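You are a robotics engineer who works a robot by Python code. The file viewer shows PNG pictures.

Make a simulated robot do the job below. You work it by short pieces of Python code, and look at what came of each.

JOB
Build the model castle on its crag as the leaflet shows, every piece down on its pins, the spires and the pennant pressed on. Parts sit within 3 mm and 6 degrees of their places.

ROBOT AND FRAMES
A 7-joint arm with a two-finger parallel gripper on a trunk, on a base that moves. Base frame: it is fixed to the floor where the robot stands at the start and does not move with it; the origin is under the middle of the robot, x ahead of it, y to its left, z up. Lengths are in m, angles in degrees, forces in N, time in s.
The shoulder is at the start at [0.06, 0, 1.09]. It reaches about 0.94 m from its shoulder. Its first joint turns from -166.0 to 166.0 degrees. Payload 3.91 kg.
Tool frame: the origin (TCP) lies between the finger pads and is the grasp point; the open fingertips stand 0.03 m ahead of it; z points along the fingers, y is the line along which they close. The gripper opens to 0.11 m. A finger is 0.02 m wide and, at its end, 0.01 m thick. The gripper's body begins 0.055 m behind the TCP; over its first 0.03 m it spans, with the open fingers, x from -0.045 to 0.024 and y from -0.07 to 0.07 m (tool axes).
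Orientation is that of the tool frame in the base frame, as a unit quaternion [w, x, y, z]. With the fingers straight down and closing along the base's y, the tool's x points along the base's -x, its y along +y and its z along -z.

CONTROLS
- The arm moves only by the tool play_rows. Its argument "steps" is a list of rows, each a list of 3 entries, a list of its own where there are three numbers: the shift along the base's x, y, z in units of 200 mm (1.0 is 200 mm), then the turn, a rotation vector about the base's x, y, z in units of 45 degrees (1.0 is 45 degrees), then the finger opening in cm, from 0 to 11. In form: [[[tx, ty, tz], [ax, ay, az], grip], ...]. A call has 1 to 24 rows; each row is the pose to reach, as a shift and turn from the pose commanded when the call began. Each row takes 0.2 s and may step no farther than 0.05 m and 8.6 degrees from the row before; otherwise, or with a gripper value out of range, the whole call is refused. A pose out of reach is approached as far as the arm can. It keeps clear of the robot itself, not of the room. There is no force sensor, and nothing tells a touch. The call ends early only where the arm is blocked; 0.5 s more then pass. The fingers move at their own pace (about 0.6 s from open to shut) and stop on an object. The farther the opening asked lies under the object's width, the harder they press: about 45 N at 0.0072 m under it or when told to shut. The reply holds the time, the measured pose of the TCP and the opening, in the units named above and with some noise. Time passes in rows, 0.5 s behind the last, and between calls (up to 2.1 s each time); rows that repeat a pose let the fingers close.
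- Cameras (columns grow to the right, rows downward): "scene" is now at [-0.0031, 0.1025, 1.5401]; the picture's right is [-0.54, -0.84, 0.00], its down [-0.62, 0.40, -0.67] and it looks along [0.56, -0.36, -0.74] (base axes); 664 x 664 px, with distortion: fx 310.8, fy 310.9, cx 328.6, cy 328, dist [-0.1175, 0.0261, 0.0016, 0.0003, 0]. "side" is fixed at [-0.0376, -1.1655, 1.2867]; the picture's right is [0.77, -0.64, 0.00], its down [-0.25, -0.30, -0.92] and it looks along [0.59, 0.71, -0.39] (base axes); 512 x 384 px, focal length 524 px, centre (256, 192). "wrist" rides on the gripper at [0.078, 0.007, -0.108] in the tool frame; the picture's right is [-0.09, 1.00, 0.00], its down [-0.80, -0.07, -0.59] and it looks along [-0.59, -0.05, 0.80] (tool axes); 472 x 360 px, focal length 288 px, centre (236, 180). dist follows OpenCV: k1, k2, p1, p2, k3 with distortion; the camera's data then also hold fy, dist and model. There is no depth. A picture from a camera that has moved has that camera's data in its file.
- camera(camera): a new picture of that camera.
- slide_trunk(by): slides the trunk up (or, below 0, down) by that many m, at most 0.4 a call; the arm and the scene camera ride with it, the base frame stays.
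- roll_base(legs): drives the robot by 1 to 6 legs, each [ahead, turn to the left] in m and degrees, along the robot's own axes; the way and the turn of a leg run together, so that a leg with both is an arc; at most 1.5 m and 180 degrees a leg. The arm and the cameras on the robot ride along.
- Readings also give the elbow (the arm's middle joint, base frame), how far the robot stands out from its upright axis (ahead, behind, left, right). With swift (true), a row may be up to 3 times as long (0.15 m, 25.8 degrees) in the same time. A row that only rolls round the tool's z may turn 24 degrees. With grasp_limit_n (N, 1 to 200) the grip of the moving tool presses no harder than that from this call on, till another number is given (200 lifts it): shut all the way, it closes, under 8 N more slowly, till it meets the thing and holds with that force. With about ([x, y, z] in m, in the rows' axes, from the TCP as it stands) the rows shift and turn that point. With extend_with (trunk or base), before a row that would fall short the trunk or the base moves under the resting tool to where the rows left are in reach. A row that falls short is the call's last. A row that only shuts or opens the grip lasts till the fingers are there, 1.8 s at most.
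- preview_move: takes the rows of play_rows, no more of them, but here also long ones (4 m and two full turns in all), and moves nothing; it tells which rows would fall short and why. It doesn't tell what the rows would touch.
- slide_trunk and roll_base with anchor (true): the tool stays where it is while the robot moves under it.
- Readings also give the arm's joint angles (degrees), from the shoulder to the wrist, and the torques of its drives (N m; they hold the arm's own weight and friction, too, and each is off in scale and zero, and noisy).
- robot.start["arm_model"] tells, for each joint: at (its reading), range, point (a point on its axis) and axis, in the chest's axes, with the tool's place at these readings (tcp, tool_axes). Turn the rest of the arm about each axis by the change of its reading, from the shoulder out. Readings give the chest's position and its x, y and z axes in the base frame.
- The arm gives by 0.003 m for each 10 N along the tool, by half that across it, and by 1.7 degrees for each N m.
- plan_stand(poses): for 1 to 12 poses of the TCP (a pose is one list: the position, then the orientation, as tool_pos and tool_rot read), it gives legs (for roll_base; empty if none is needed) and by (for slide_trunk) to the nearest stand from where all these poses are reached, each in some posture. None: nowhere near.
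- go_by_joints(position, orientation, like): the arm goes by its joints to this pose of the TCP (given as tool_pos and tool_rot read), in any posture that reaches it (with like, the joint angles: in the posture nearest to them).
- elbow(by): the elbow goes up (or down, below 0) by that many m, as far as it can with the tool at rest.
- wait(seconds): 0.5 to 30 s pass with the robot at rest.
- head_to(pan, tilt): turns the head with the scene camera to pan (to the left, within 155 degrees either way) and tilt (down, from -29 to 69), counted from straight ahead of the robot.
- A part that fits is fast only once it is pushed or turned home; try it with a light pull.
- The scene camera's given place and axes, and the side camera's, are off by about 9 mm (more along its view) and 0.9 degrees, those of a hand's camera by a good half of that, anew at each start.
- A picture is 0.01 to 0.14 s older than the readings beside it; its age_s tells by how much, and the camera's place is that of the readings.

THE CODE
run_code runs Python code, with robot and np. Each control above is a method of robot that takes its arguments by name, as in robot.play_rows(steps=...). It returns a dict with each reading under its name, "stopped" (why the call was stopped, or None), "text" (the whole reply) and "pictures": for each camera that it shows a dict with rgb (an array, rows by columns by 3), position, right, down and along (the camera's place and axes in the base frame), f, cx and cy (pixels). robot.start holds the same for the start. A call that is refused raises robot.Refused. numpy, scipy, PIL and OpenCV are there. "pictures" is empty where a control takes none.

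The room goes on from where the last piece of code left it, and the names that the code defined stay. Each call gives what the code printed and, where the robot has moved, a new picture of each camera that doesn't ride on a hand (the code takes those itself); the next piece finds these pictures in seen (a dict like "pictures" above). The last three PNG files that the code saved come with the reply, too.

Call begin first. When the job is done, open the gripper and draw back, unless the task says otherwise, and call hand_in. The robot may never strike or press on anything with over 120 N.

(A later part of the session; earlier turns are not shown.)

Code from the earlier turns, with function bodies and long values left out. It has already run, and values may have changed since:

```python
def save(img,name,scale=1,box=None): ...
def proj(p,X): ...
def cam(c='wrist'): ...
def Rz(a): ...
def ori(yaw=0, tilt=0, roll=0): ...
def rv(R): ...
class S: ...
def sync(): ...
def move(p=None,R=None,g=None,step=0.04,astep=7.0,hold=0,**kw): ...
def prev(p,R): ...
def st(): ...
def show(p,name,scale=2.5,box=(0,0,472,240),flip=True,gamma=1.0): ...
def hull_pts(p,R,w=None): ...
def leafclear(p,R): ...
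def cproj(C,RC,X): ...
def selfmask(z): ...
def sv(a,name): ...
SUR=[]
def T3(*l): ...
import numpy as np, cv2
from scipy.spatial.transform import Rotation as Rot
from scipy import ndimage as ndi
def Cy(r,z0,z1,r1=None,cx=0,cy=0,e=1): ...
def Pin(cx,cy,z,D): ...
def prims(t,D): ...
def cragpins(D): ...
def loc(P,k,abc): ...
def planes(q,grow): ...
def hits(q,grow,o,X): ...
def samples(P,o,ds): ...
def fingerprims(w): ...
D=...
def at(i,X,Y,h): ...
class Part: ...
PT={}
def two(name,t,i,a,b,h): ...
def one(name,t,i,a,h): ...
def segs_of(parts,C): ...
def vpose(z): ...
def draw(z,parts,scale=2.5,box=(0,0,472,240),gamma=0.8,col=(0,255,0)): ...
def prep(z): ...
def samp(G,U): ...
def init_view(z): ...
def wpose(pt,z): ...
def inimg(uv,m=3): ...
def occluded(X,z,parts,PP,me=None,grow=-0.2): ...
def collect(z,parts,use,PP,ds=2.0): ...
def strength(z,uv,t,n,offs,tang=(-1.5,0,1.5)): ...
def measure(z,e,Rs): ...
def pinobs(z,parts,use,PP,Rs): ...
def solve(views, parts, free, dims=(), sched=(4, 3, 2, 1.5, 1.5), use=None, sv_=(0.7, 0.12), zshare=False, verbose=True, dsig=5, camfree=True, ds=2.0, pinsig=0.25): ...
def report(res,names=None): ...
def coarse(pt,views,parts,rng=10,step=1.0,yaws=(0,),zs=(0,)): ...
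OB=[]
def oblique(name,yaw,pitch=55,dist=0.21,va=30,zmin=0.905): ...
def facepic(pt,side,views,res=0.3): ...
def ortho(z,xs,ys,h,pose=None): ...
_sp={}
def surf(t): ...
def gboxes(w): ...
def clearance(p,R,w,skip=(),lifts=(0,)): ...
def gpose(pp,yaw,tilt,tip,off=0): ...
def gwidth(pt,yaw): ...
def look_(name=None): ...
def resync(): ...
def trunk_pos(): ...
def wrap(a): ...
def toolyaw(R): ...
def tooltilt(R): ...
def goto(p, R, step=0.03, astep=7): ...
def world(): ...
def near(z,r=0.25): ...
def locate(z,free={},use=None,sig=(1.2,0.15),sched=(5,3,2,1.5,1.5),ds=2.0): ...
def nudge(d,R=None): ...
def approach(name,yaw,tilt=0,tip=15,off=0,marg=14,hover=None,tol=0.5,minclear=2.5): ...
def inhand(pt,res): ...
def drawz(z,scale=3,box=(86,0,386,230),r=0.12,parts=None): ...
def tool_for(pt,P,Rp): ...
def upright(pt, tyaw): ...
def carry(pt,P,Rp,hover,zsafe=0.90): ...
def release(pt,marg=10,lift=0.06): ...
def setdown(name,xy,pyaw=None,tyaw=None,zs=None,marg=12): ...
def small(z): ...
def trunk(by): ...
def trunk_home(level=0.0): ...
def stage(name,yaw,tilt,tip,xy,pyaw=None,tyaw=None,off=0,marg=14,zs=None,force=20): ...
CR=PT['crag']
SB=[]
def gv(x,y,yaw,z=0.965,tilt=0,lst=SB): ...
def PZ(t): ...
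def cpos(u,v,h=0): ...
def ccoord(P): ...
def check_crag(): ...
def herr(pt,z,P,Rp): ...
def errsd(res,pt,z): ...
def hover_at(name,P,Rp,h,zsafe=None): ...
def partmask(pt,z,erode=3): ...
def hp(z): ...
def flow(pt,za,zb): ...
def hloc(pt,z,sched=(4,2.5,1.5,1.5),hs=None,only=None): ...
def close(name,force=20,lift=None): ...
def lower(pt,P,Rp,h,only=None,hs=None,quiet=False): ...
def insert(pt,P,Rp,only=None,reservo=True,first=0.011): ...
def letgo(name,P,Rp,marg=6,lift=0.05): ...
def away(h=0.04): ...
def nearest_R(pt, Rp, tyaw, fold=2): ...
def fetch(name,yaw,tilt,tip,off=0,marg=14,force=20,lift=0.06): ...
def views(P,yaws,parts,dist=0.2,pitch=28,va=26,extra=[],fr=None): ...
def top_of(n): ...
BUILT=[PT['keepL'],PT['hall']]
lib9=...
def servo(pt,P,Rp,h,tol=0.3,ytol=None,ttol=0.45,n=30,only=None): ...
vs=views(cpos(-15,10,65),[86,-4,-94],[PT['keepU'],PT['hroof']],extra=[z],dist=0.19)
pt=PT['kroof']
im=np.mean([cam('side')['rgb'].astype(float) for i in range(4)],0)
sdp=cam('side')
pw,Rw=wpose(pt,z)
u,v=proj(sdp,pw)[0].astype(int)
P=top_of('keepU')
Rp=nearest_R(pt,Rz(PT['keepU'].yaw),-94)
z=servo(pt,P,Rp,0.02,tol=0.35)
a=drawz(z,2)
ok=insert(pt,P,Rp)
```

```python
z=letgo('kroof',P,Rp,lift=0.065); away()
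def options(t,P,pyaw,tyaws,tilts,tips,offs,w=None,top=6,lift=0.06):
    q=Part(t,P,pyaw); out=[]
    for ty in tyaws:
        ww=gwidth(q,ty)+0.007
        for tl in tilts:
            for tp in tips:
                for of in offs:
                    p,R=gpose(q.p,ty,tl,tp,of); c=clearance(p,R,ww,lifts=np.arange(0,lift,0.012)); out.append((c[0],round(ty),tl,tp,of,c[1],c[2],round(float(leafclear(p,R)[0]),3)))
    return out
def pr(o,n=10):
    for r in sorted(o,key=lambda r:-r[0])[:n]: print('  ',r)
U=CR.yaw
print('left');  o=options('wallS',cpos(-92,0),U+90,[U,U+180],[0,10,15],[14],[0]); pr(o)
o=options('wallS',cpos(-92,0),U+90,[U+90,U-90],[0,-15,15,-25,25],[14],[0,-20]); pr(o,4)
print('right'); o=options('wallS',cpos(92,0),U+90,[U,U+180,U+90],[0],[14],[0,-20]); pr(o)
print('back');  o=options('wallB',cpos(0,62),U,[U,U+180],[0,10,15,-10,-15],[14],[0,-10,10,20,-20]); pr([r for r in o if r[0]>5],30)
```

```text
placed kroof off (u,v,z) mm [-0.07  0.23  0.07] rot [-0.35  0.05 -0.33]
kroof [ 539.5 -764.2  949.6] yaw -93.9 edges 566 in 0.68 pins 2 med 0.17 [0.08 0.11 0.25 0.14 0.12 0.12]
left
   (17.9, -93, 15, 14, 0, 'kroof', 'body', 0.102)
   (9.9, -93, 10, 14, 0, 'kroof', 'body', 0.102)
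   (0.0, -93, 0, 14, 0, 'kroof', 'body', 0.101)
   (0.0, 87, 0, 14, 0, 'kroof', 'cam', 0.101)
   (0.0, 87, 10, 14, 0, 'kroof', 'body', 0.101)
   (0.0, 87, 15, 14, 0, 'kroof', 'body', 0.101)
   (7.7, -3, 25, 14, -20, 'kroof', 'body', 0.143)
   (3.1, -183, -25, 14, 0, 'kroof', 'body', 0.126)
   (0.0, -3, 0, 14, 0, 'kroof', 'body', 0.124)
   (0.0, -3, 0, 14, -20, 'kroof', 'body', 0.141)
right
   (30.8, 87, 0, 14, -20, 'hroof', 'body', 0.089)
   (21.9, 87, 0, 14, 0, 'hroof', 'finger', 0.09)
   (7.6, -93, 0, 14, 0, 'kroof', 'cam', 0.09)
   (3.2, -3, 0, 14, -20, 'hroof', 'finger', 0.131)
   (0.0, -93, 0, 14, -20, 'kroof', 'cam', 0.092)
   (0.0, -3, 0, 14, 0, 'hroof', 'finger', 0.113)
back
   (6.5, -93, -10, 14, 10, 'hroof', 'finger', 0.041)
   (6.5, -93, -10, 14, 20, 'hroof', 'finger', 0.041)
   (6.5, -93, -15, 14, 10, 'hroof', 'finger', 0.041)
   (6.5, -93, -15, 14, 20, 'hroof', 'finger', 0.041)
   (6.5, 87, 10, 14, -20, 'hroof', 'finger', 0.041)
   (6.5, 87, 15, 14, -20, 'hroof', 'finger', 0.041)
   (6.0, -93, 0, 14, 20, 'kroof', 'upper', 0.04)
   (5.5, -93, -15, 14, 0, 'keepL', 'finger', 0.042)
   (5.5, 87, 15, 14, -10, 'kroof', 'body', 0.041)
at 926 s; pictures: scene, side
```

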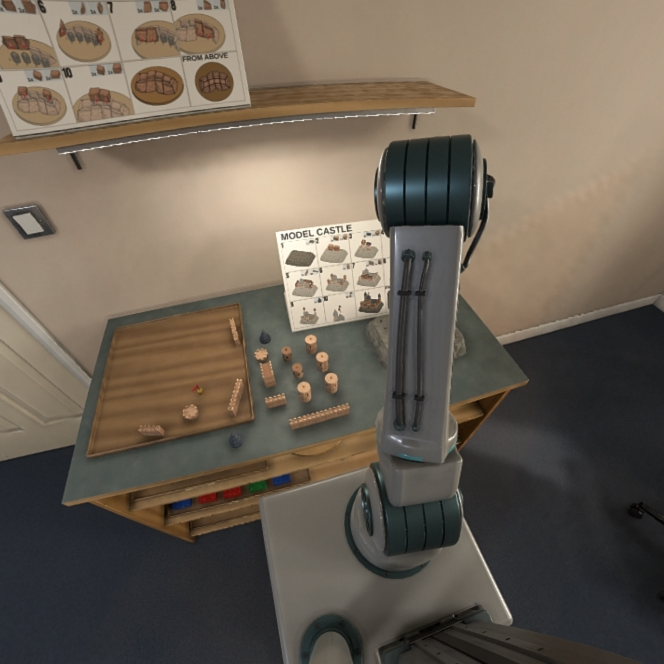

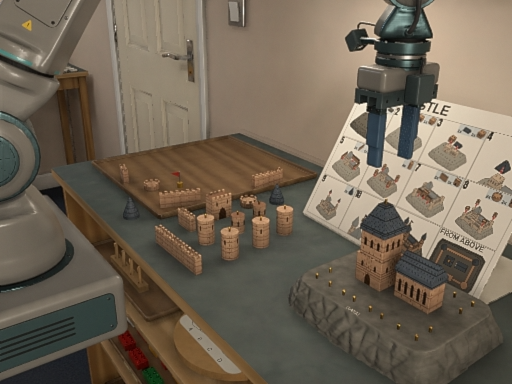

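```python
ims=[]
d=Rz(-4.3)@[1,0,0]; n=Rz(-4.3)@[0,1,0]; c0_=np.array([0.62,-0.303,0])
W=np.zeros((0,500,3),np.uint8); rows=[]
for i,z in enumerate(SUR+OB):
    C,RC=vpose(z); s=np.arange(-0.025,0.025,0.0001); X=c0_+s[:,None,None]*n+np.linspace(-0.02,0.02,9)[None,:,None]*d+[0,0,0.831]; uv=cproj(C,RC,X.reshape(-1,3))
    if ((X.reshape(-1,3)-C)@RC)[:,2].min()<0.05 or not inimg(uv).all(): continue
    ii=uv.round().astype(int)
    if selfmask(z)[ii[:,1],ii[:,0]].any(): continue
    pr_=samp(z['rgb'].astype(float),uv).reshape(len(s),9,3).mean(1); sl=((C-c0_)@n)/(C[2]-0.831); rows.append((sl,i,pr_))
rows.sort(key=lambda r:r[0])
W=np.vstack([np.tile(r[2][None],(30,1,1)) for r in rows]).astype(np.uint8); W=np.ascontiguousarray(W)
for k,r in enumerate(rows): cv2.putText(W,f'{r[0]:.2f}',(3,k*30+18),0,0.45,(0,255,255),1)
for x in range(0,500,50): cv2.line(W,(x,0),(x,6),(255,255,0),1)
sv(cv2.resize(W,None,fx=2,fy=1.5),'a.png')
```

```text
at 926 s; pictures: a.png
```

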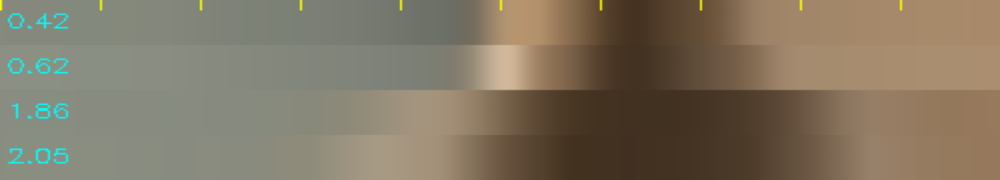

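```python
pt=PT['wallS1']; z=fetch('wallS1',pt.yaw+90,15,15,marg=11,force=25); b=drawz(z,2)
P=cpos(-92,0); Rp=nearest_R(pt,Rz(U+90),U)
hover_at('wallS1',P,Rp,0.015); z=servo(pt,P,Rp,0.015,tol=0.35); a=drawz(z,2)
ok=insert(pt,P,Rp); print(ok); sv(np.hstack([b,drawz(S.z,2)]),'a.png')
```

```text
wallS1 clear (34.9, 'spire2', 'tip') open 100.0 hover 31
 aligned 2 [ 0.24  0.28 -1.06] [-0.02 -0.14  0.12]
wallS1 [ 508.4 -254.9  825.2] yaw -24.8 edges 200 in 0.90  [0.08 0.07 0.   0.   0.   0.1 ]
 down [0.17 0.03 0.33] [-0.15 -0.06  0.15]
 width 0.0884 model 0.089
 in hand [ 6.63  0.12 46.03] moved [ 0.17  0.12 -0.12] [0.   0.12 0.13] w 0.0884 edges 188 0.85
 flow since open (array([-0.56,  0.3 ], dtype=float32), 0.9) y0 -0.22
 place clear (18.4, 'kroof', 'body') leaflet 0.086
 arrive [-1.7  1.2 -9.7] [ 0.26 -0.08  0.06]
 servo h=15 tries 3 e [ 0.13  0.29 -0.8 ] rot [-0.37  0.13 -0.2 ] sd [0.08 0.16 0.19] pins 4 edges 130 slip px [-0.06  0.37] 0.7
 lower to 11.0: e [  0.12   0.05 -11.07] rot [-0.34  0.13 -0.3 ] slip px [-0.05  0.31] 0.69 dtq [ 0.8 -0.2]
 lower to 6.0: e [ 0.21 -0.67 -6.19] rot [-0.33  0.04 -0.36] slip px [-0.07  0.31] 0.74 dtq [0.2 0.2]
 lower to 3.0: e [ 0.19 -0.44 -3.72] rot [-0.43 -0.   -0.28] slip px [-0.06  0.37] 0.75 dtq [-0.7 -0.3]
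 lower to -1.2: e [ 0.7  -0.49  0.27] rot [-0.36  0.07 -0.32] slip px [-0.04  0.44] 0.79 dtq [1.9 0.5]
True
at 954 s; pictures: scene, side, a.png
```

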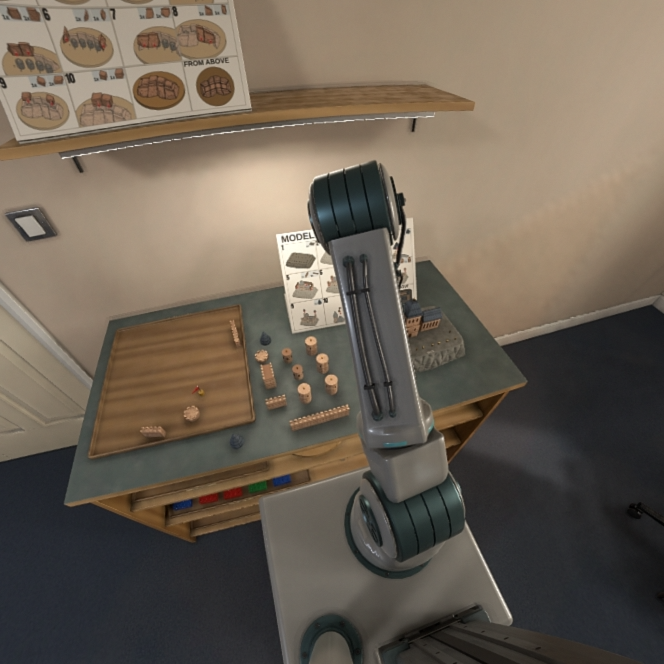

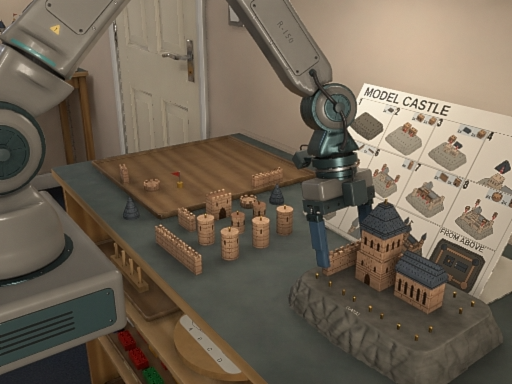

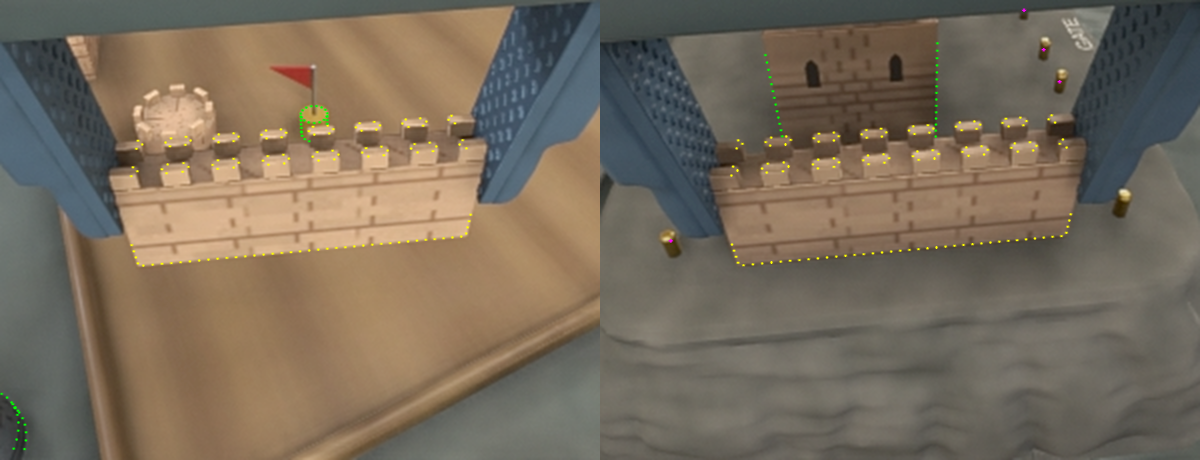

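```python
z=letgo('wallS1',P,Rp,lift=0.045); away()
pt=PT['wallS2']; z=fetch('wallS2',pt.yaw+90,0,15,marg=11,force=25); b=drawz(z,2)
P=cpos(92,0); Rp=nearest_R(pt,Rz(U+90),U+180)
hover_at('wallS2',P,Rp,0.015); z=servo(pt,P,Rp,0.015,tol=0.35); a=drawz(z,2)
ok=insert(pt,P,Rp); print(ok); sv(np.hstack([b,drawz(S.z,2)]),'a.png')
```

```text
placed wallS1 off (u,v,z) mm [-0.13 -0.48 -0.33] rot [-0.43 -0.24  0.35]
wallS1 [ 533.  -705.7  865.4] yaw 177.0 edges 446 in 0.95  [0.07 0.12 0.16 0.12 0.12 0.11]
wallS2 clear (50.1, 'crown2', 'tip') open 100.0 hover 31
 aligned 1 [ 0.07 -0.01 -0.88] [0.31 0.1  0.05]
wallS2 [ 734.  -287.4  825.2] yaw 0.7 edges 200 in 0.93  [0.26 0.27 0.   0.   0.   0.16]
 down [ 0.03 -0.24  0.06] [0.31 0.08 0.01]
 width 0.0883 model 0.089
 in hand [-0.17  0.23 44.66] moved [-0.17  0.23 -0.28] [0.04 0.22 0.09] w 0.0883 edges 185 0.98
 flow since open (array([-0.58, -0.72], dtype=float32), 1.08) y0 0.04
 place clear (21.5, 'hroof', 'finger') leaflet 0.075
 arrive [  0.9   0.  -13.2] [ 0.23 -0.12 -0.22]
 servo h=15 tries 11 e [-0.09 -0.03 -0.95] rot [0.28 0.02 0.25] sd [0.12 0.26 0.34] pins 0 edges 140 slip px [-0.02 -0.02] 0.28
 lower to 11.0: e [  0.62   0.18 -11.68] rot [0.19 0.   0.16] slip px [-0.01 -0.  ] 0.26 dtq [0.5 0.4]
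 servo h=11 tries 7 e [ 0.27 -0.12  0.28] rot [0.21 0.05 0.07] sd [0.13 0.27 0.33] pins 0 edges 133 slip px [-0.02 -0.01] 0.26
 lower to 6.0: e [ 0.26  0.21 -6.25] rot [0.14 0.04 0.1 ] slip px [-0. -0.] 0.26 dtq [ 0.8 -0.2]
 lower to 3.0: e [ 0.05 -0.36 -2.52] rot [ 0.11 -0.02  0.13] slip px [-0.01 -0.01] 0.27 dtq [-0.9 -1. ]
 lower to -1.2: e [ 0.39 -0.24  0.6 ] rot [0.05 0.1  0.1 ] slip px [-0.01 -0.01] 0.27 dtq [-0.4 -0.3]
True
at 995 s; pictures: scene, side, a.png
```

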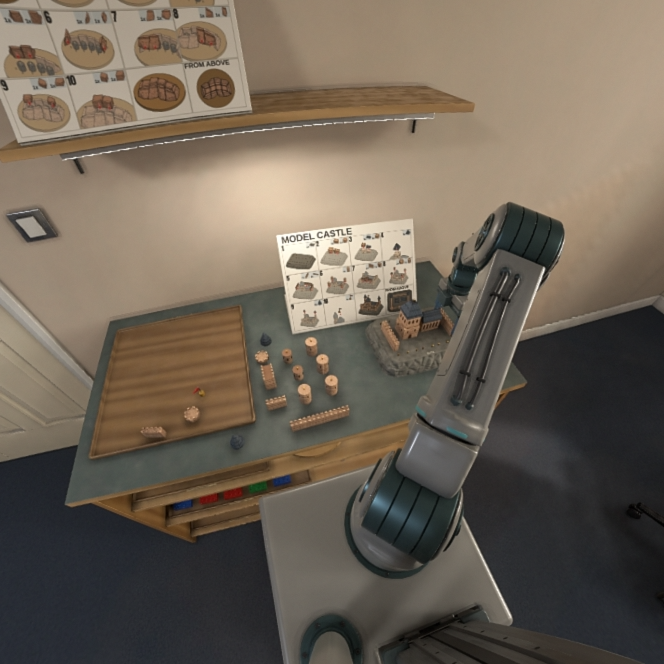

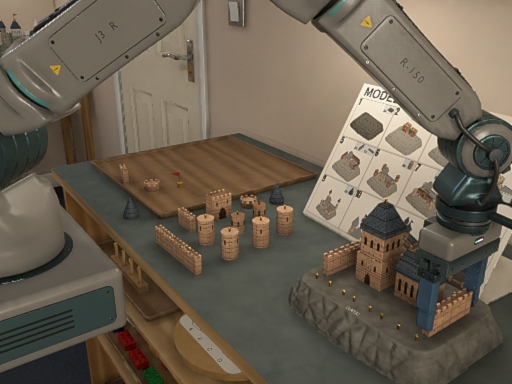

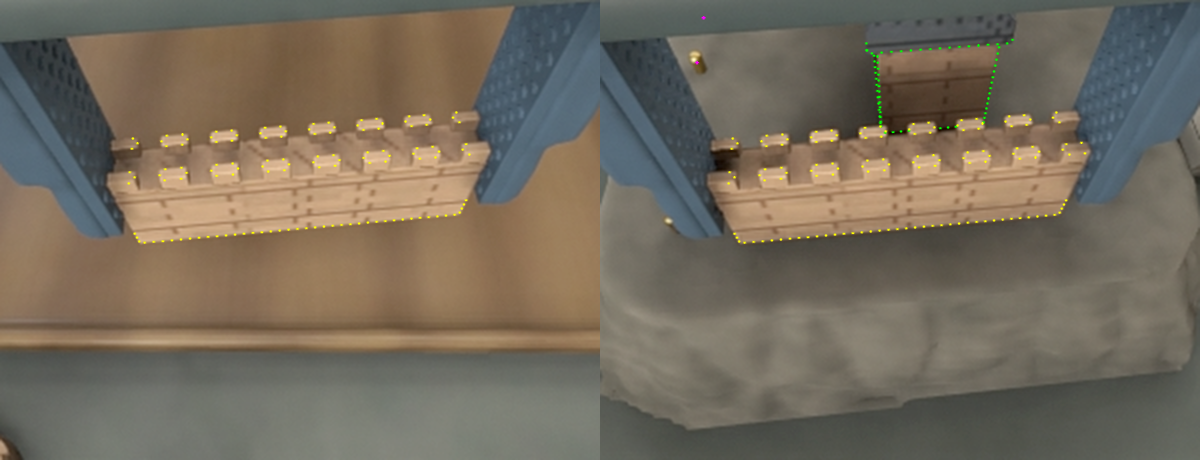

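```python
lib10=r'''
def hover_at(name,P,Rp,h,minclear=1.5):
    pt=PT[name]; assert check_crag()
    top=max([0.885]+[q.p[2]+surf(q.t)[:,2].max() for q in BUILT]); p,R=tool_for(pt,P,Rp); zb=max(top+0.02,P[2]+h+0.012)
    c=clearance(p,R,S.w+0.006,lifts=np.arange(0,zb-P[2],0.006)); print(' place clear',c,'leaflet',round(leafclear(p,R)[0],3)); assert c[0]>minclear and leafclear(p,R)[0]>0.012
    pt.hand0=(pt.p.copy(),pt.R.copy()); carry(pt,P,Rp,zb-P[2],zb); H=zb-P[2]
    for it in range(8):
        z=look_(); hloc(pt,z,sched=(6,4,2.5,1.5)); e,er=herr(pt,z,P+[0,0,H],Rp)
        if it==0: print(' arrive',np.round(e,1),np.round(er,2),'vision-reading',np.round((z['p']-z['p0'])*1e3,1))
        assert np.abs(e[:2]).max()<14 and np.abs(z['p']-z['p0']).max()<0.0045
        if np.abs(e[:2]).max()<0.9 and np.abs(er).max()<0.5: break
        Rg=Rot.from_rotvec(er,degrees=True).as_matrix()@z['R']; move(S.cp+(P+[0,0,H]-Rg@pt.p)-z['p'],Rg@z['R'].T@S.cR,hold=1)
    d=(P[2]+h)-wpose(pt,z)[0][2]
    if d<-0.06:
        trunk(d/2); z=look_(); hloc(pt,z); e,er=herr(pt,z,P,Rp); print(' half way',np.round(e,1)); assert np.abs(e[:2]).max()<2.5; d=(P[2]+h)-wpose(pt,z)[0][2]
    trunk(d); return z
def away(h=0.0):
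    z=look_(); top=max([0.885]+[q.p[2]+surf(q.t)[:,2].max() for q in BUILT]); zt=max(top+0.03-(hull_pts(z['p0'],z['R0'])[:,2].min()-z['p0'][2]),z['p0'][2]+h)
    d=min(zt-z['p0'][2],S.r['trunk travel left (down, up)'][1]-0.02)
    if d>0.002: trunk(d)
    if zt-z['p0'][2]-max(d,0)>0.004: goto([z['p0'][0],z['p0'][1],zt],z['R0'])
    trunk_home()
'''
open('lib10.py','w').write(lib10); exec(lib10)
z=letgo('wallS2',P,Rp,lift=0.045); away()
pt=PT['wallB']; z=fetch('wallB',pt.yaw,-5,14,off=20,marg=12,force=40); b=drawz(z,2)
P=cpos(0,62); Rp=nearest_R(pt,Rz(U),U)
hover_at('wallB',P,Rp,0.015); z=servo(pt,P,Rp,0.015,tol=0.4,ytol=0.25); a=drawz(z,2); sv(np.hstack([b,a]),'a.png'); st()
```

```text
placed wallS2 off (u,v,z) mm [ 0.15 -0.41 -0.46] rot [0.16 0.03 0.02]
wallS2 [ 522.3 -889.7  865.2] yaw -3.3 edges 446 in 0.97  [0.08 0.12 0.2  0.12 0.14 0.09]
wallB clear (38.6, 'towerD', 'finger') open 24.1 hover 56
 aligned 5 [ 0.07  0.1  -1.09] [ 0.05  0.06 -0.11]
wallB [ 384.5 -442.9  821.1] yaw -93.3 edges 231 in 0.81  [0.09 0.13 0.   0.   0.   0.06]
 down [-0.29  0.16  0.94] [ 0.11  0.14 -0.11]
 width 0.0112 model 0.0122
 in hand [17.83  0.17 45.57] moved [-0.41  0.17  0.03] [ 0.03 -0.04  0.2 ] w 0.0112 edges 129 0.72
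 flow since open (array([-1.25, -0.7 ], dtype=float32), 1.63) y0 -0.37
 place clear (7.3, 'hroof', 'finger') leaflet 0.046
 arrive [-0.1 -0.7  1.7] [ 0.28 -0.06  0.1 ] vision-reading [-1.3  1.  -0.8]
 half way [  0.3  -0.7 -84.9]
 servo h=15 tries 2 e [0.19 0.22 0.33] rot [-0.21 -0.04  0.03] sd [0.1  0.13 0.21] pins 2 edges 454 slip px [-0.16 -0.24] 1.09
p [ 0.5909 -0.824   0.924 ] err mm [ 3.1 -0.1 -0.8] rot err [-0.13  0.23 -0.02] w 0.0112 j [30.6 39.2 -3.5 73.2  7.  70.8 53.2] elbow [0.3205, -0.6365, 1.2273] base [0.0417, -0.4756, -4.4] chest z 0.9554
at 1026 s; pictures: scene, side, a.png
```

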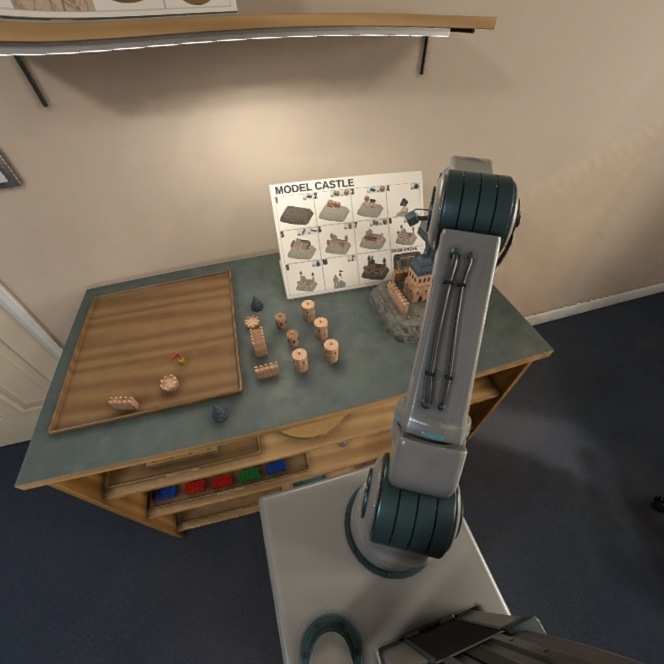

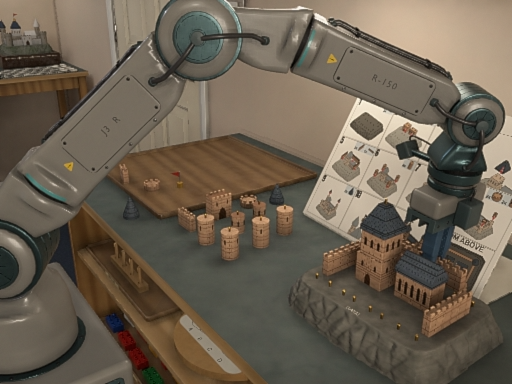

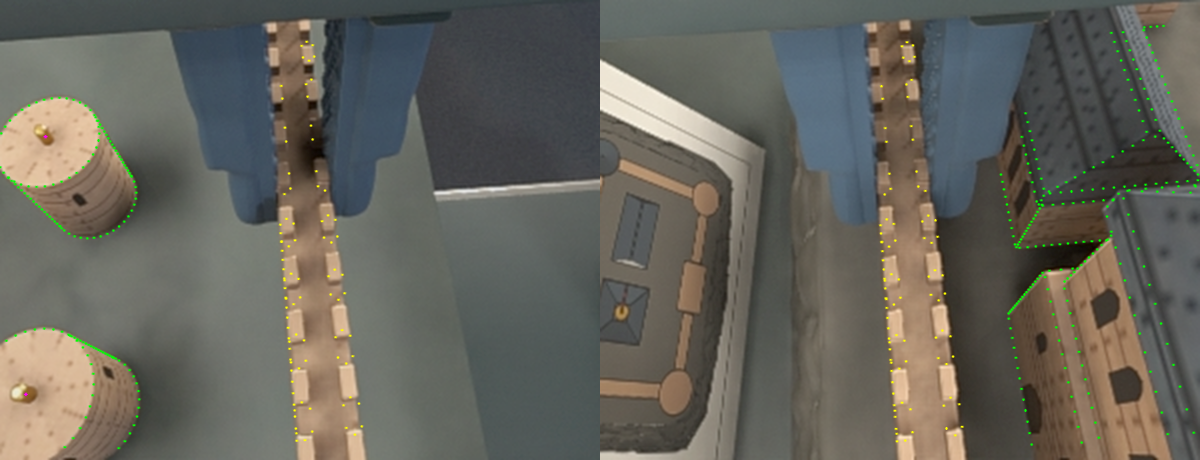

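```python
def crisp(z,pt,box,scale=6):
    a=show(z,None,scale,box,False,0.8).copy(); C,RC=vpose(z); p,R=wpose(pt,z); P_=np.array(prims(pt.t,D),float)
    for k in range(1,len(P_)):
        A=np.array([(1,1,1),(-1,1,1),(-1,-1,1),(1,-1,1)],float); X=p+loc(P_,np.full(4,k),A)@R.T*1e-3
        if ((X-C)@RC)[:,2].min()>0.02: cv2.polylines(a,[(((cproj(C,RC,X)-box[:2]+0.5)*scale-0.5)*16).astype(np.int32)],True,(0,255,255),1,cv2.LINE_AA,4)
    return np.ascontiguousarray(a[::-1,::-1])
z=S.z; keep=(pt.p.copy(),pt.R.copy()); ims=[]
for dx in (0,2.5e-3):
    pt.p=keep[0]+[dx,0,0]; ims.append(crisp(z,pt,(205,0,265,225),5))
pt.p=keep[0]
zp=S.pre; zp['p'],zp['R']=zp['p0'].copy(),zp['R0'].copy(); res=solve([zp],near(zp,0.33),{},use=[PT[n] for n in('towerB','towerD','towerC','wallF2','turret1')]); 
print('in hand from survey',np.round((np.array([0.3848,-0.4404,0.8211])-zp['p'])@zp['R']*1e3,2),'now',np.round(pt.p*1e3,2))
sv(np.hstack(ims),'a.png')
```

```text
in hand from survey [20.73 -0.3  45.73] now [17.91  0.12 45.59]
at 1026 s; pictures: a.png
```

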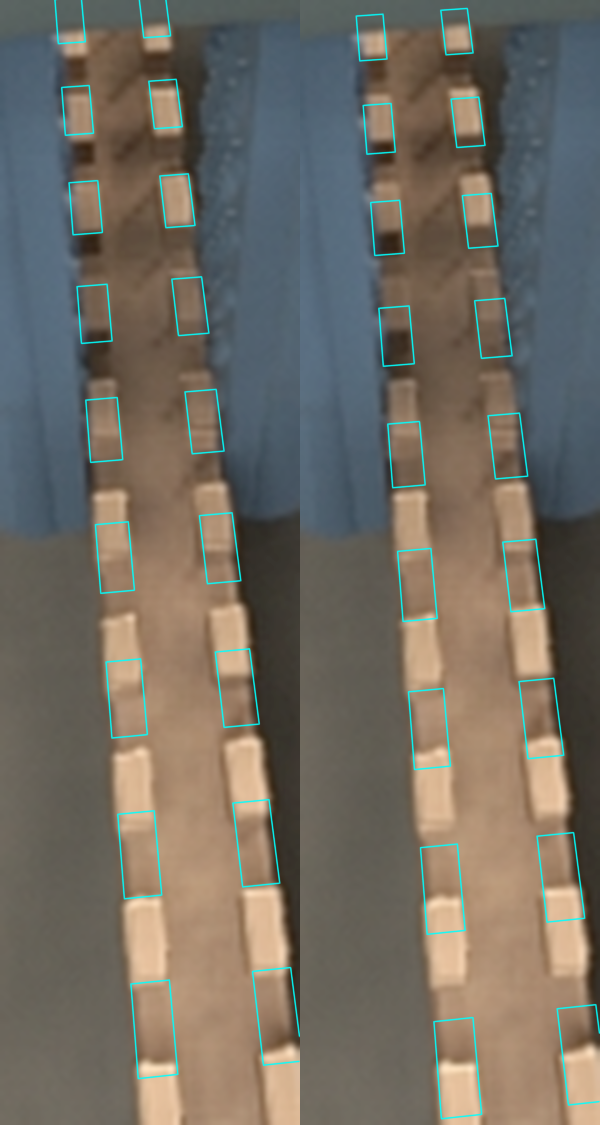

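```python
D['wallB.n']=14; D['wallB.pit']=11.0; _sp.clear()
pt.p=np.array([0.0205,0.0001,0.0456]); 
z=look_(); res=locate(z,{pt:(1.5,0.15,0.4,0.1,0.3,0.15)},use=[CR]+BUILT+[pt],sched=(3,2,1.5,1.5),ds=1.5); inhand(pt,res); pt.hand0=(pt.p.copy(),pt.R.copy()); pt.zref=z
b=crisp(z,pt,(205,0,265,225),3)
z=servo(pt,P,Rp,0.015,tol=0.4,ytol=0.25); sv(np.hstack([b,drawz(z,3,(86,0,386,225))]),'a.png')
```

```text
in hand [20.52  0.12 45.75] moved [2.28 0.12 0.21] [ 0.07 -0.05  0.25] w 0.0112 edges 135 0.89
 servo h=15 tries 2 e [-0.36  0.03  0.71] rot [-0.32 -0.16  0.08] sd [0.1  0.11 0.21] pins 2 edges 473 slip px [ 0.01 -0.01] 0.09
at 1026 s; pictures: scene, side, a.png
```

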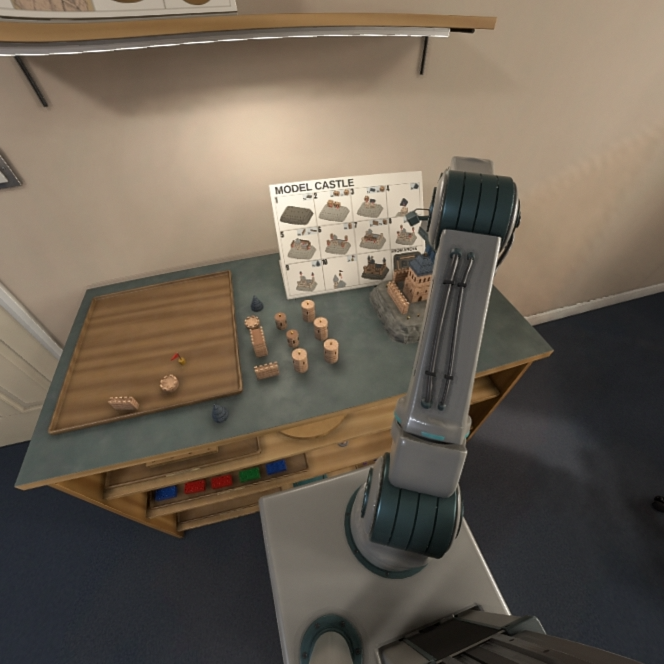

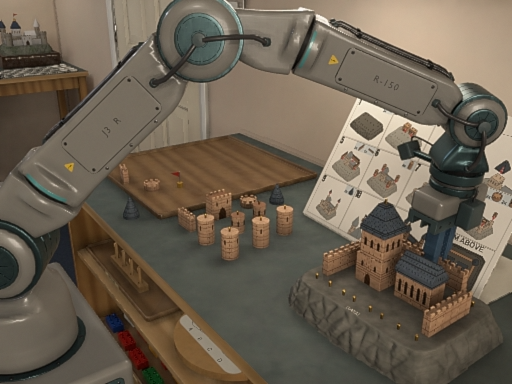

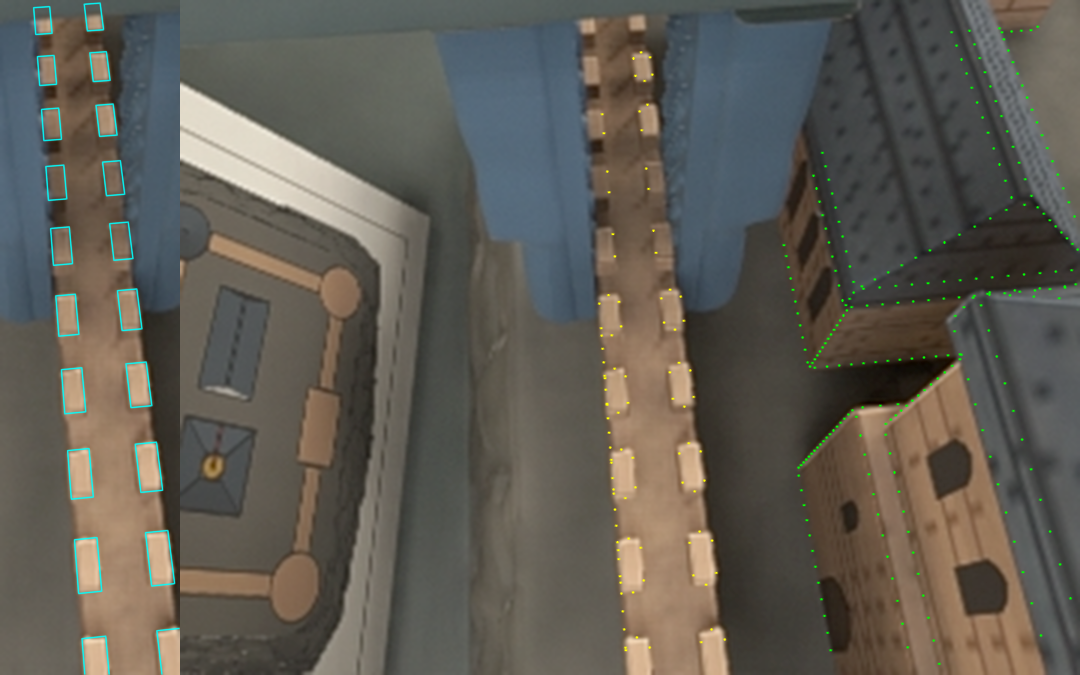

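```python
ok=insert(pt,P,Rp); print(ok)
if ok:
    z=letgo('wallB',P,Rp,marg=5,lift=0.06); sv(drawz(z,2.5,(0,0,472,230)),'a.png')
```

```text
lower to 11.0: e [  0.52  -0.23 -10.91] rot [-0.23 -0.    0.  ] slip px [ 0.02 -0.02] 0.1 dtq [0.  0.6]
[[ 0.47 -0.26  0.03 -0.25 -0.03  0.01]
 [-0.76  0.45 -0.42 -0.22  0.07  0.01]
 [-0.69  0.26 -0.75 -0.22  0.08  0.01]
 [ 0.39 -0.01  0.04 -0.28 -0.06  0.  ]
 [ 0.41 -0.02  0.56 -0.24 -0.02 -0.01]
 [ 0.37 -0.02  0.47 -0.24  0.01 -0.01]
 [ 0.35 -0.02  0.44 -0.23  0.02 -0.01]
 [-0.92  0.51  0.72 -0.23  0.02  0.  ]
 [ 0.41 -0.16  0.46 -0.28 -0.16  0.06]
 [ 0.32 -0.11  0.33 -0.25 -0.2   0.07]
 [-0.16 -1.11  0.59 -0.21 -0.01  0.03]
 [-0.94  0.51 -0.   -0.25  0.04  0.04]
 [ 1.2  -0.14  0.35 -0.22 -0.04  0.05]
 [-0.45 -0.57  0.57 -0.15  0.03  0.02]
 [-0.39 -0.56  0.57 -0.17  0.06  0.02]
 [ 0.91  0.21  0.51 -0.2   0.04  0.04]
 [-0.74 -0.38  0.81 -0.18 -0.03  0.01]
 [ 0.67  0.29  0.05 -0.25  0.06 -0.  ]
 [-0.15  0.43 -0.36 -0.27  0.09  0.04]
 [-0.08  0.37 -0.33 -0.23  0.05  0.01]
 [-0.72 -0.72 -1.4  -0.21  0.06 -0.  ]
 [-0.4   0.51  0.38 -0.25  0.06  0.01]
 [ 0.26 -0.84  0.65 -0.17  0.08 -0.  ]
 [ 0.54  0.19  0.2  -0.29 -0.09  0.02]
 [-0.82  0.79 -0.25 -0.19  0.08 -0.  ]
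 [ 0.13  0.46  0.08 -0.22  0.1   0.02]
 [ 0.72 -0.85  0.66 -0.22  0.08  0.01]
 [-0.4  -0.27 -0.12 -0.22 -0.01  0.  ]
 [-0.38 -0.42 -0.01 -0.23 -0.05 -0.  ]
 [ 0.53 -0.8   0.06 -0.19  0.07  0.  ]]
Traceback (most recent call last):
  File "code71", line 2, in <module>
    ok=insert(pt,P,Rp); print(ok)
RuntimeError: servo did not settle
at 1042 s; pictures: scene, side
```

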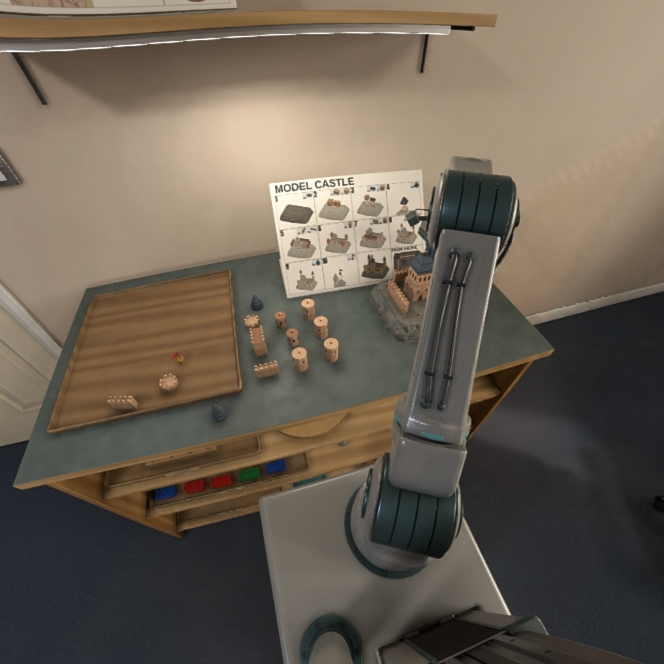

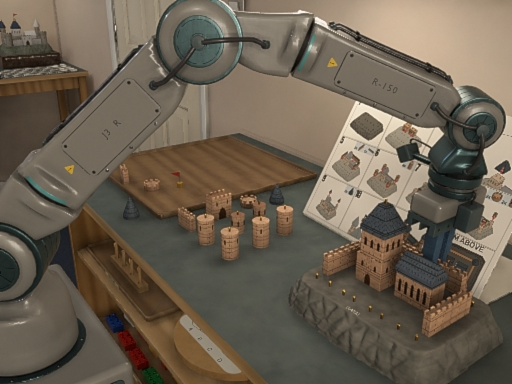

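```python
lib9=lib9.replace("tol=0.3,","tol=0.45,").replace("0.85 if","0.7 if").replace("max(0,it-12)/15","max(0,it-8)/15"); exec(lib9); open('lib9.py','w').write(lib9)
lib9b=r'''
def insert(pt,P,Rp,only=None,reservo=True,first=0.011):
    if wpose(pt,S.z)[0][2]-P[2]>first+0.0012: lower(pt,P,Rp,first,only)
    if np.hypot(*S.e[:2])>0.7 and reservo: servo(pt,P,Rp,first,only=only)
    for h in (0.006,0.003):
        z=lower(pt,P,Rp,h,only)
        if -S.e[2]-h*1e3>1.6 or S.fl[1]>1.5: print(' HELD UP'); return False
    z=lower(pt,P,Rp,-0.0012,only)
    return -S.e[2]<1.0 and S.fl[1]<3
'''
exec(lib9b); open('lib9b.py','w').write(lib9b)
z=servo(pt,P,Rp,0.011,ytol=0.25)
ok=insert(pt,P,Rp); print(ok)
if ok:
    z=letgo('wallB',P,Rp,marg=5,lift=0.06); sv(drawz(z,2.5,(0,0,472,230)),'a.png')
```

```text
servo h=11 tries 16 e [0.1  0.42 0.32] rot [-0.28 -0.07  0.02] sd [0.1  0.11 0.2 ] pins 2 edges 451 slip px [ 0.05 -0.02] 0.1
 lower to 6.0: e [-0.01  0.17 -6.45] rot [-0.25 -0.07  0.  ] slip px [ 0.05 -0.02] 0.13 dtq [-0.3 -0.1]
 lower to 3.0: e [-0.09  0.21 -3.49] rot [-0.33  0.03 -0.01] slip px [ 0.05 -0.03] 0.16 dtq [ 0.3 -0.6]
 lower to -1.2: e [ 0.07  0.21 -0.42] rot [-0.02 -0.    0.05] slip px [ 0.07 -0.12] 0.25 dtq [4.1 2.2]
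True
 placed wallB off (u,v,z) mm [ 0.17 -0.23  0.06] rot [-0.07  0.05 -0.01]
wallB [ 589.8 -801.4  865.8] yaw -93.4 edges 494 in 0.94  [0.07 0.17 0.28 0.21 0.08 0.04]
at 1055 s; pictures: scene, side, a.png
```

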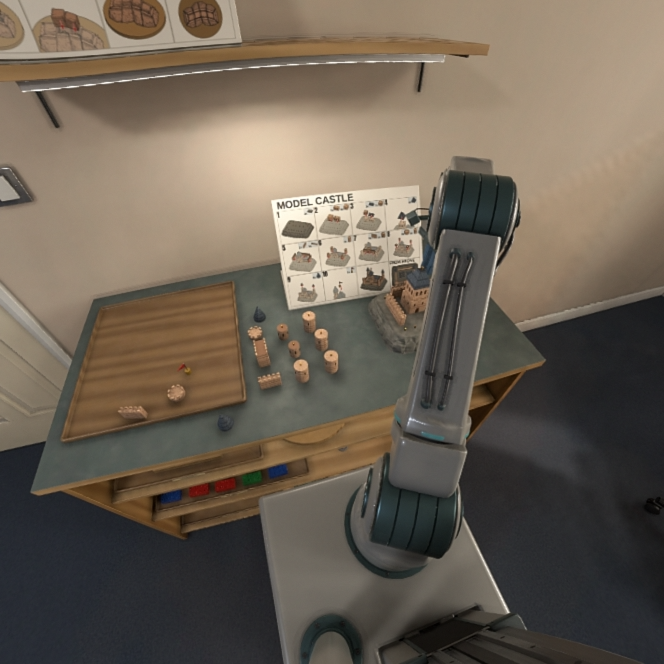

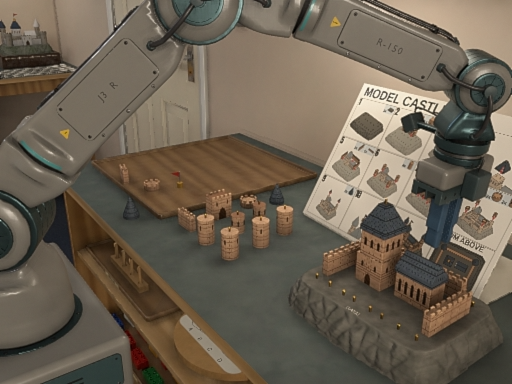

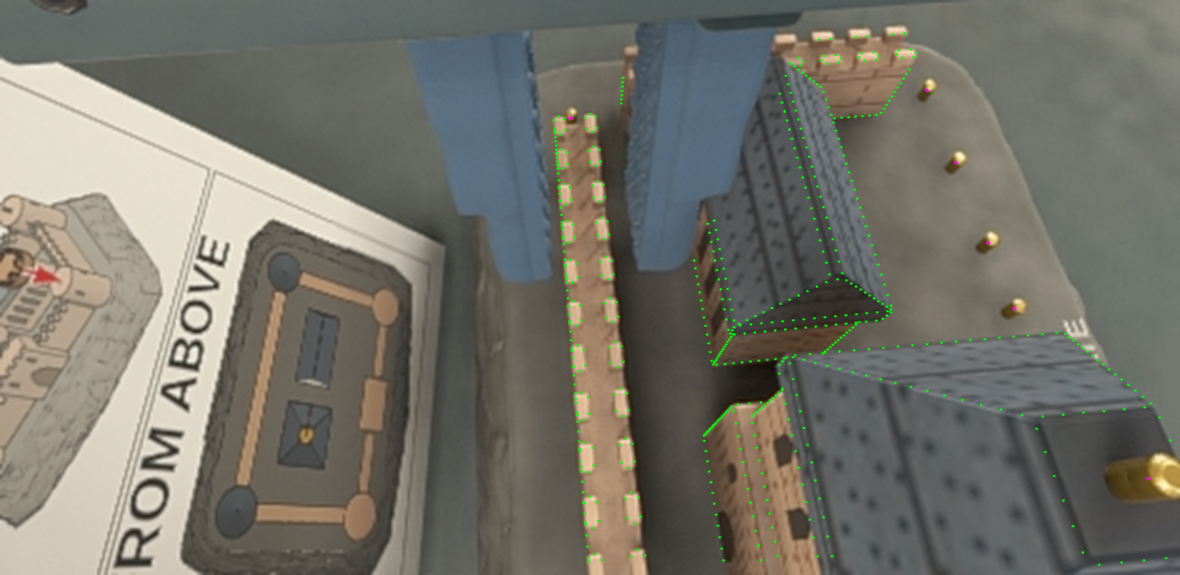

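```python
away()
def unwrap(pt,views,parts):
    r,h=D[pt.t+'.r'],D[pt.t+'.h']; ang=np.radians(np.arange(-180,180,1.0)); zs=np.arange(h,0,-0.5)
    N=np.c_[np.cos(ang),np.sin(ang),0*ang]; X=pt.p+(N[None]*r+zs[:,None,None]*np.array([0,0,1]))*1e-3; acc=np.zeros(X.shape); W=np.zeros(X.shape[:2])+1e-9
    PP={q.t:np.array(prims(q.t,D),float) for q in parts}
    for z in views:
        C,RC=vpose(z)
        if ((pt.p-C)@RC)[2]<0.05 or not inimg(cproj(C,RC,pt.p+[0,0,0.02]))[0]: continue
        Xf=X.reshape(-1,3); uv=cproj(C,RC,Xf); ok=inimg(uv)&~occluded(Xf,z,parts,PP,pt); d=C-X; w=np.clip((d*N[None]).sum(2)/(d**2).sum(2),0,None)**4*ok.reshape(X.shape[:2])
        acc+=samp(z['rgb'].astype(float),uv).reshape(X.shape)*w[...,None]; W+=w
    return acc/W[...,None]
rows=[]; WIN={}
for n in ['towerA','towerB','towerC','towerD','turret1','turret2']:
    q=PT[n]; im=unwrap(q,SB,[p for p in PT.values() if p not in BUILT]); k=4 if q.t=='tower' else 6
    g=im.mean(2); zr=slice(24,44) if q.t=='tower' else slice(22,44); prof=g[zr].mean(0); prof=prof/ndi.median_filter(prof,41,mode='wrap'); prof=np.nan_to_num(np.clip(1-prof-0.1,0,1))
    ph=np.degrees(np.angle((prof*np.exp(1j*k*np.radians(np.arange(-180,180)))).sum()))/k; WIN[n]=ph; print(n,round(ph,1))
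    im=np.ascontiguousarray(cv2.resize(np.clip(im,0,255).astype(np.uint8),None,fx=2.5,fy=1.3))
    for j in range(k): x=int((wrap(ph+j*360/k)+180)*2.5); cv2.line(im,(x,0),(x,12),(0,255,0),2)
    rows.append(im)
sv(np.vstack(rows),'a.png')
for u,v in [(-92,62),(92,62),(-92,-62),(92,-62)]:
    o=options('tower',cpos(u,v),0,U+np.arange(0,360,45),[0],[25,36.5],[0]); print(u,v,[(r[0],round(wrap(r[1])),r[3],r[7]) for r in o if r[0]>2.5])
```

```text
towerA -24.2
towerB 16.9
towerC -37.7
towerD 20.2
turret1 -3.2
turret2 -10.2
-92 62 [(2.7, -93, 36.5, 0.065), (2.7, -3, 36.5, 0.082), (2.8, 42, 36.5, 0.058), (2.7, 87, 36.5, 0.066), (2.8, -138, 36.5, 0.061)]
92 62 [(2.7, -93, 36.5, 0.055), (2.9, -48, 36.5, 0.05), (2.7, -3, 36.5, 0.071), (2.8, 42, 36.5, 0.048), (2.7, 87, 36.5, 0.056), (2.9, 132, 36.5, 0.054), (2.7, 177, 36.5, 0.042), (2.8, -138, 36.5, 0.051)]
-92 -62 [(2.7, -93, 36.5, 0.173), (2.9, -48, 36.5, 0.168), (10.6, -3, 25, 0.184), (15.4, -3, 36.5, 0.19), (2.8, 42, 36.5, 0.166), (2.7, 87, 36.5, 0.174), (2.9, 132, 36.5, 0.172), (15.1, 177, 25, 0.155), (15.4, 177, 36.5, 0.16), (2.8, -138, 36.5, 0.169)]
92 -62 [(2.7, -93, 36.5, 0.163), (2.9, -48, 36.5, 0.158), (15.1, -3, 25, 0.174), (15.3, -3, 36.5, 0.179), (2.8, 42, 36.5, 0.156), (2.7, 87, 36.5, 0.164), (2.9, 132, 36.5, 0.162), (15.1, 177, 25, 0.144), (15.3, 177, 36.5, 0.15), (2.8, -138, 36.5, 0.158)]
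at 1057 s; pictures: scene, side, a.png
```

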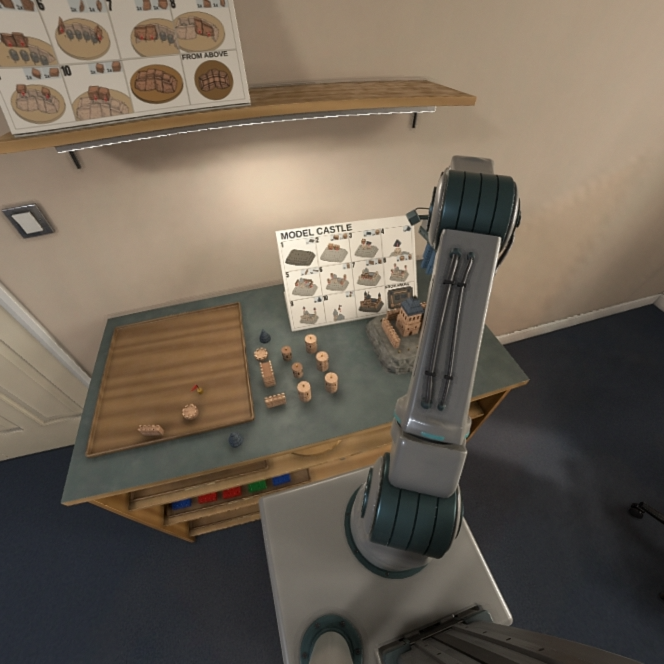

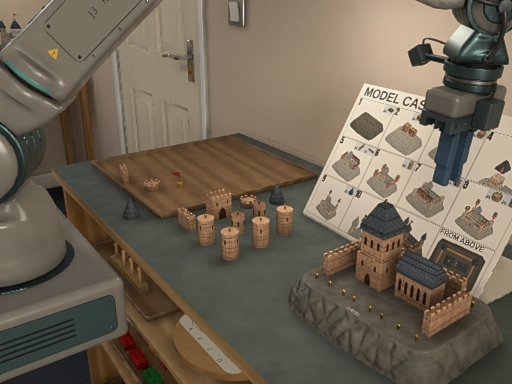

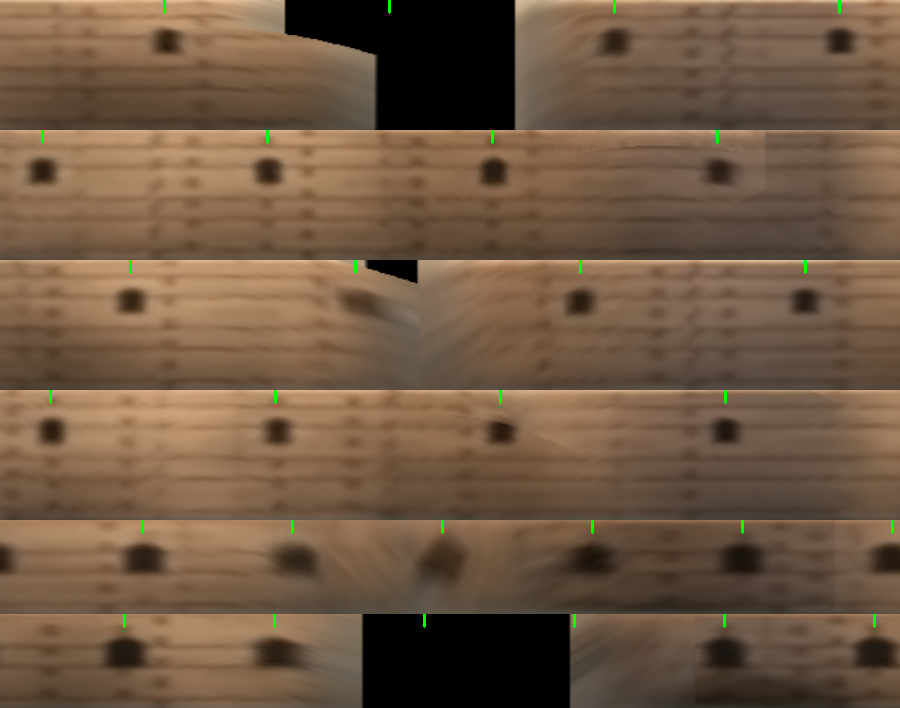

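```python
for n,ph in WIN.items(): PT[n].R=Rz(ph); PT[n].useyaw=True
lib11=r'''
def pick_yaw(pt,tyaw,goalyaw,fold,tilt,tip,marg=12,pref=0):
    c=[]
    for k in range(fold):
        y=wrap(tyaw-(goalyaw-pt.yaw)+360/fold*k)
        if abs(wrap(y-pref))>115: continue
        p,R=gpose(pt.p,y,tilt,tip); cl=clearance(p,R,gwidth(pt,y)+marg*1e-3,skip=[pt],lifts=(0,0.02,0.04))[0]; c.append((min(cl,10)-abs(wrap(y-pref))/30,y))
    return max(c)[1]
def put_round(name,P,tyaw,tip,fold,h,bias=(0,0),tilt=0,force=25,marg=12,pref=0):
    pt=PT[name]; g=CR.yaw+90; y=pick_yaw(pt,tyaw,g,fold,tilt,tip,marg,pref); print(name,'pick yaw',round(y,1))
    fetch(name,y,tilt,tip,marg=marg,force=force); Rp=nearest_R(pt,Rz(g),tyaw,fold); Pb=P+CR.R@np.array([bias[0],bias[1],0])*1e-3
    hover_at(name,Pb,Rp,h); z=servo(pt,Pb,Rp,h,ytol=1.0); S.a=drawz(z,2)
    if h>0.03:
        lower(pt,P,Rp,0.028); assert S.fl[1]<1.5 and -S.e[2]<29.8,'held up'
    lower(pt,P,Rp,0.011); assert S.fl[1]<1.5,'slip'
    if np.hypot(*S.e[:2])>1.1: servo(pt,P,Rp,0.011,tol=0.6,ytol=1.0)
    S.P,S.Rp=P,Rp
    return insert(pt,P,Rp,reservo=False,first=0.012)
'''
exec(lib11); open('lib11.py','w').write(lib11)
ok=put_round('towerD',cpos(-92,62),U+90,38,4,0.039,(-0.3,0.3)); print(ok); sv(np.hstack([S.a,drawz(S.z,2)]),'a.png')
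```

```text
towerD pick yaw 20.2
towerD clear (23.2, 'towerB', 'finger') open 44.0 hover 32
 aligned 5 [ 0.29 -0.58 -0.32] [-0.12 -0.14  0.16]
towerD [ 459.4 -498.7  821.1] yaw 20.2 edges 124 in 0.93 pins 1 med 0.54 [0.11 0.1  0.   0.   0.   0.  ]
 down [-0.14 -0.36  0.46] [-0.14 -0.12  0.17]
 width 0.031 model 0.032
 in hand [-0.02 -0.   67.52] moved [-0.19 -0.   -0.03] [ 0.09 -0.13  0.  ] w 0.031 edges 110 0.88
 flow since open (array([-0.98, -0.2 ], dtype=float32), 1.13) y0 -0.49
 place clear (3.7, 'wallB', 'tip') leaflet 0.081
 arrive [ 0.3 -2.9 -0.5] [ 0.15  0.21 -0.39] vision-reading [-0.5  0.1  0.1]
 half way [ -0.6   0.1 -97.3]
 servo h=39 tries 2 e [-0.06 -0.08  0.89] rot [0.15 0.13 0.14] sd [0.08 0.06 0.12] pins 0 edges 664 slip px [-0.01  0.03] 0.82
 lower to 28.0: e [ -0.54  -0.06 -29.07] rot [0.18 0.19 0.17] slip px [-0.03  0.01] 0.55 dtq [1.2 0.1]
 lower to 11.0: e [ -0.81   0.11 -10.93] rot [0.13 0.21 0.13] slip px [-0.03  0.05] 1.19 dtq [-0.1  0. ]
 lower to 6.0: e [-0.58 -0.04 -5.49] rot [0.08 0.14 0.16] slip px [-0.02  0.04] 1.23 dtq [-0.  -0.6]
 lower to 3.0: e [-0.61 -0.09 -3.35] rot [0.08 0.15 0.14] slip px [0.   0.04] 3.21 dtq [-0.2  0.4]
 HELD UP
False
at 1081 s; pictures: scene, side, a.png
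```

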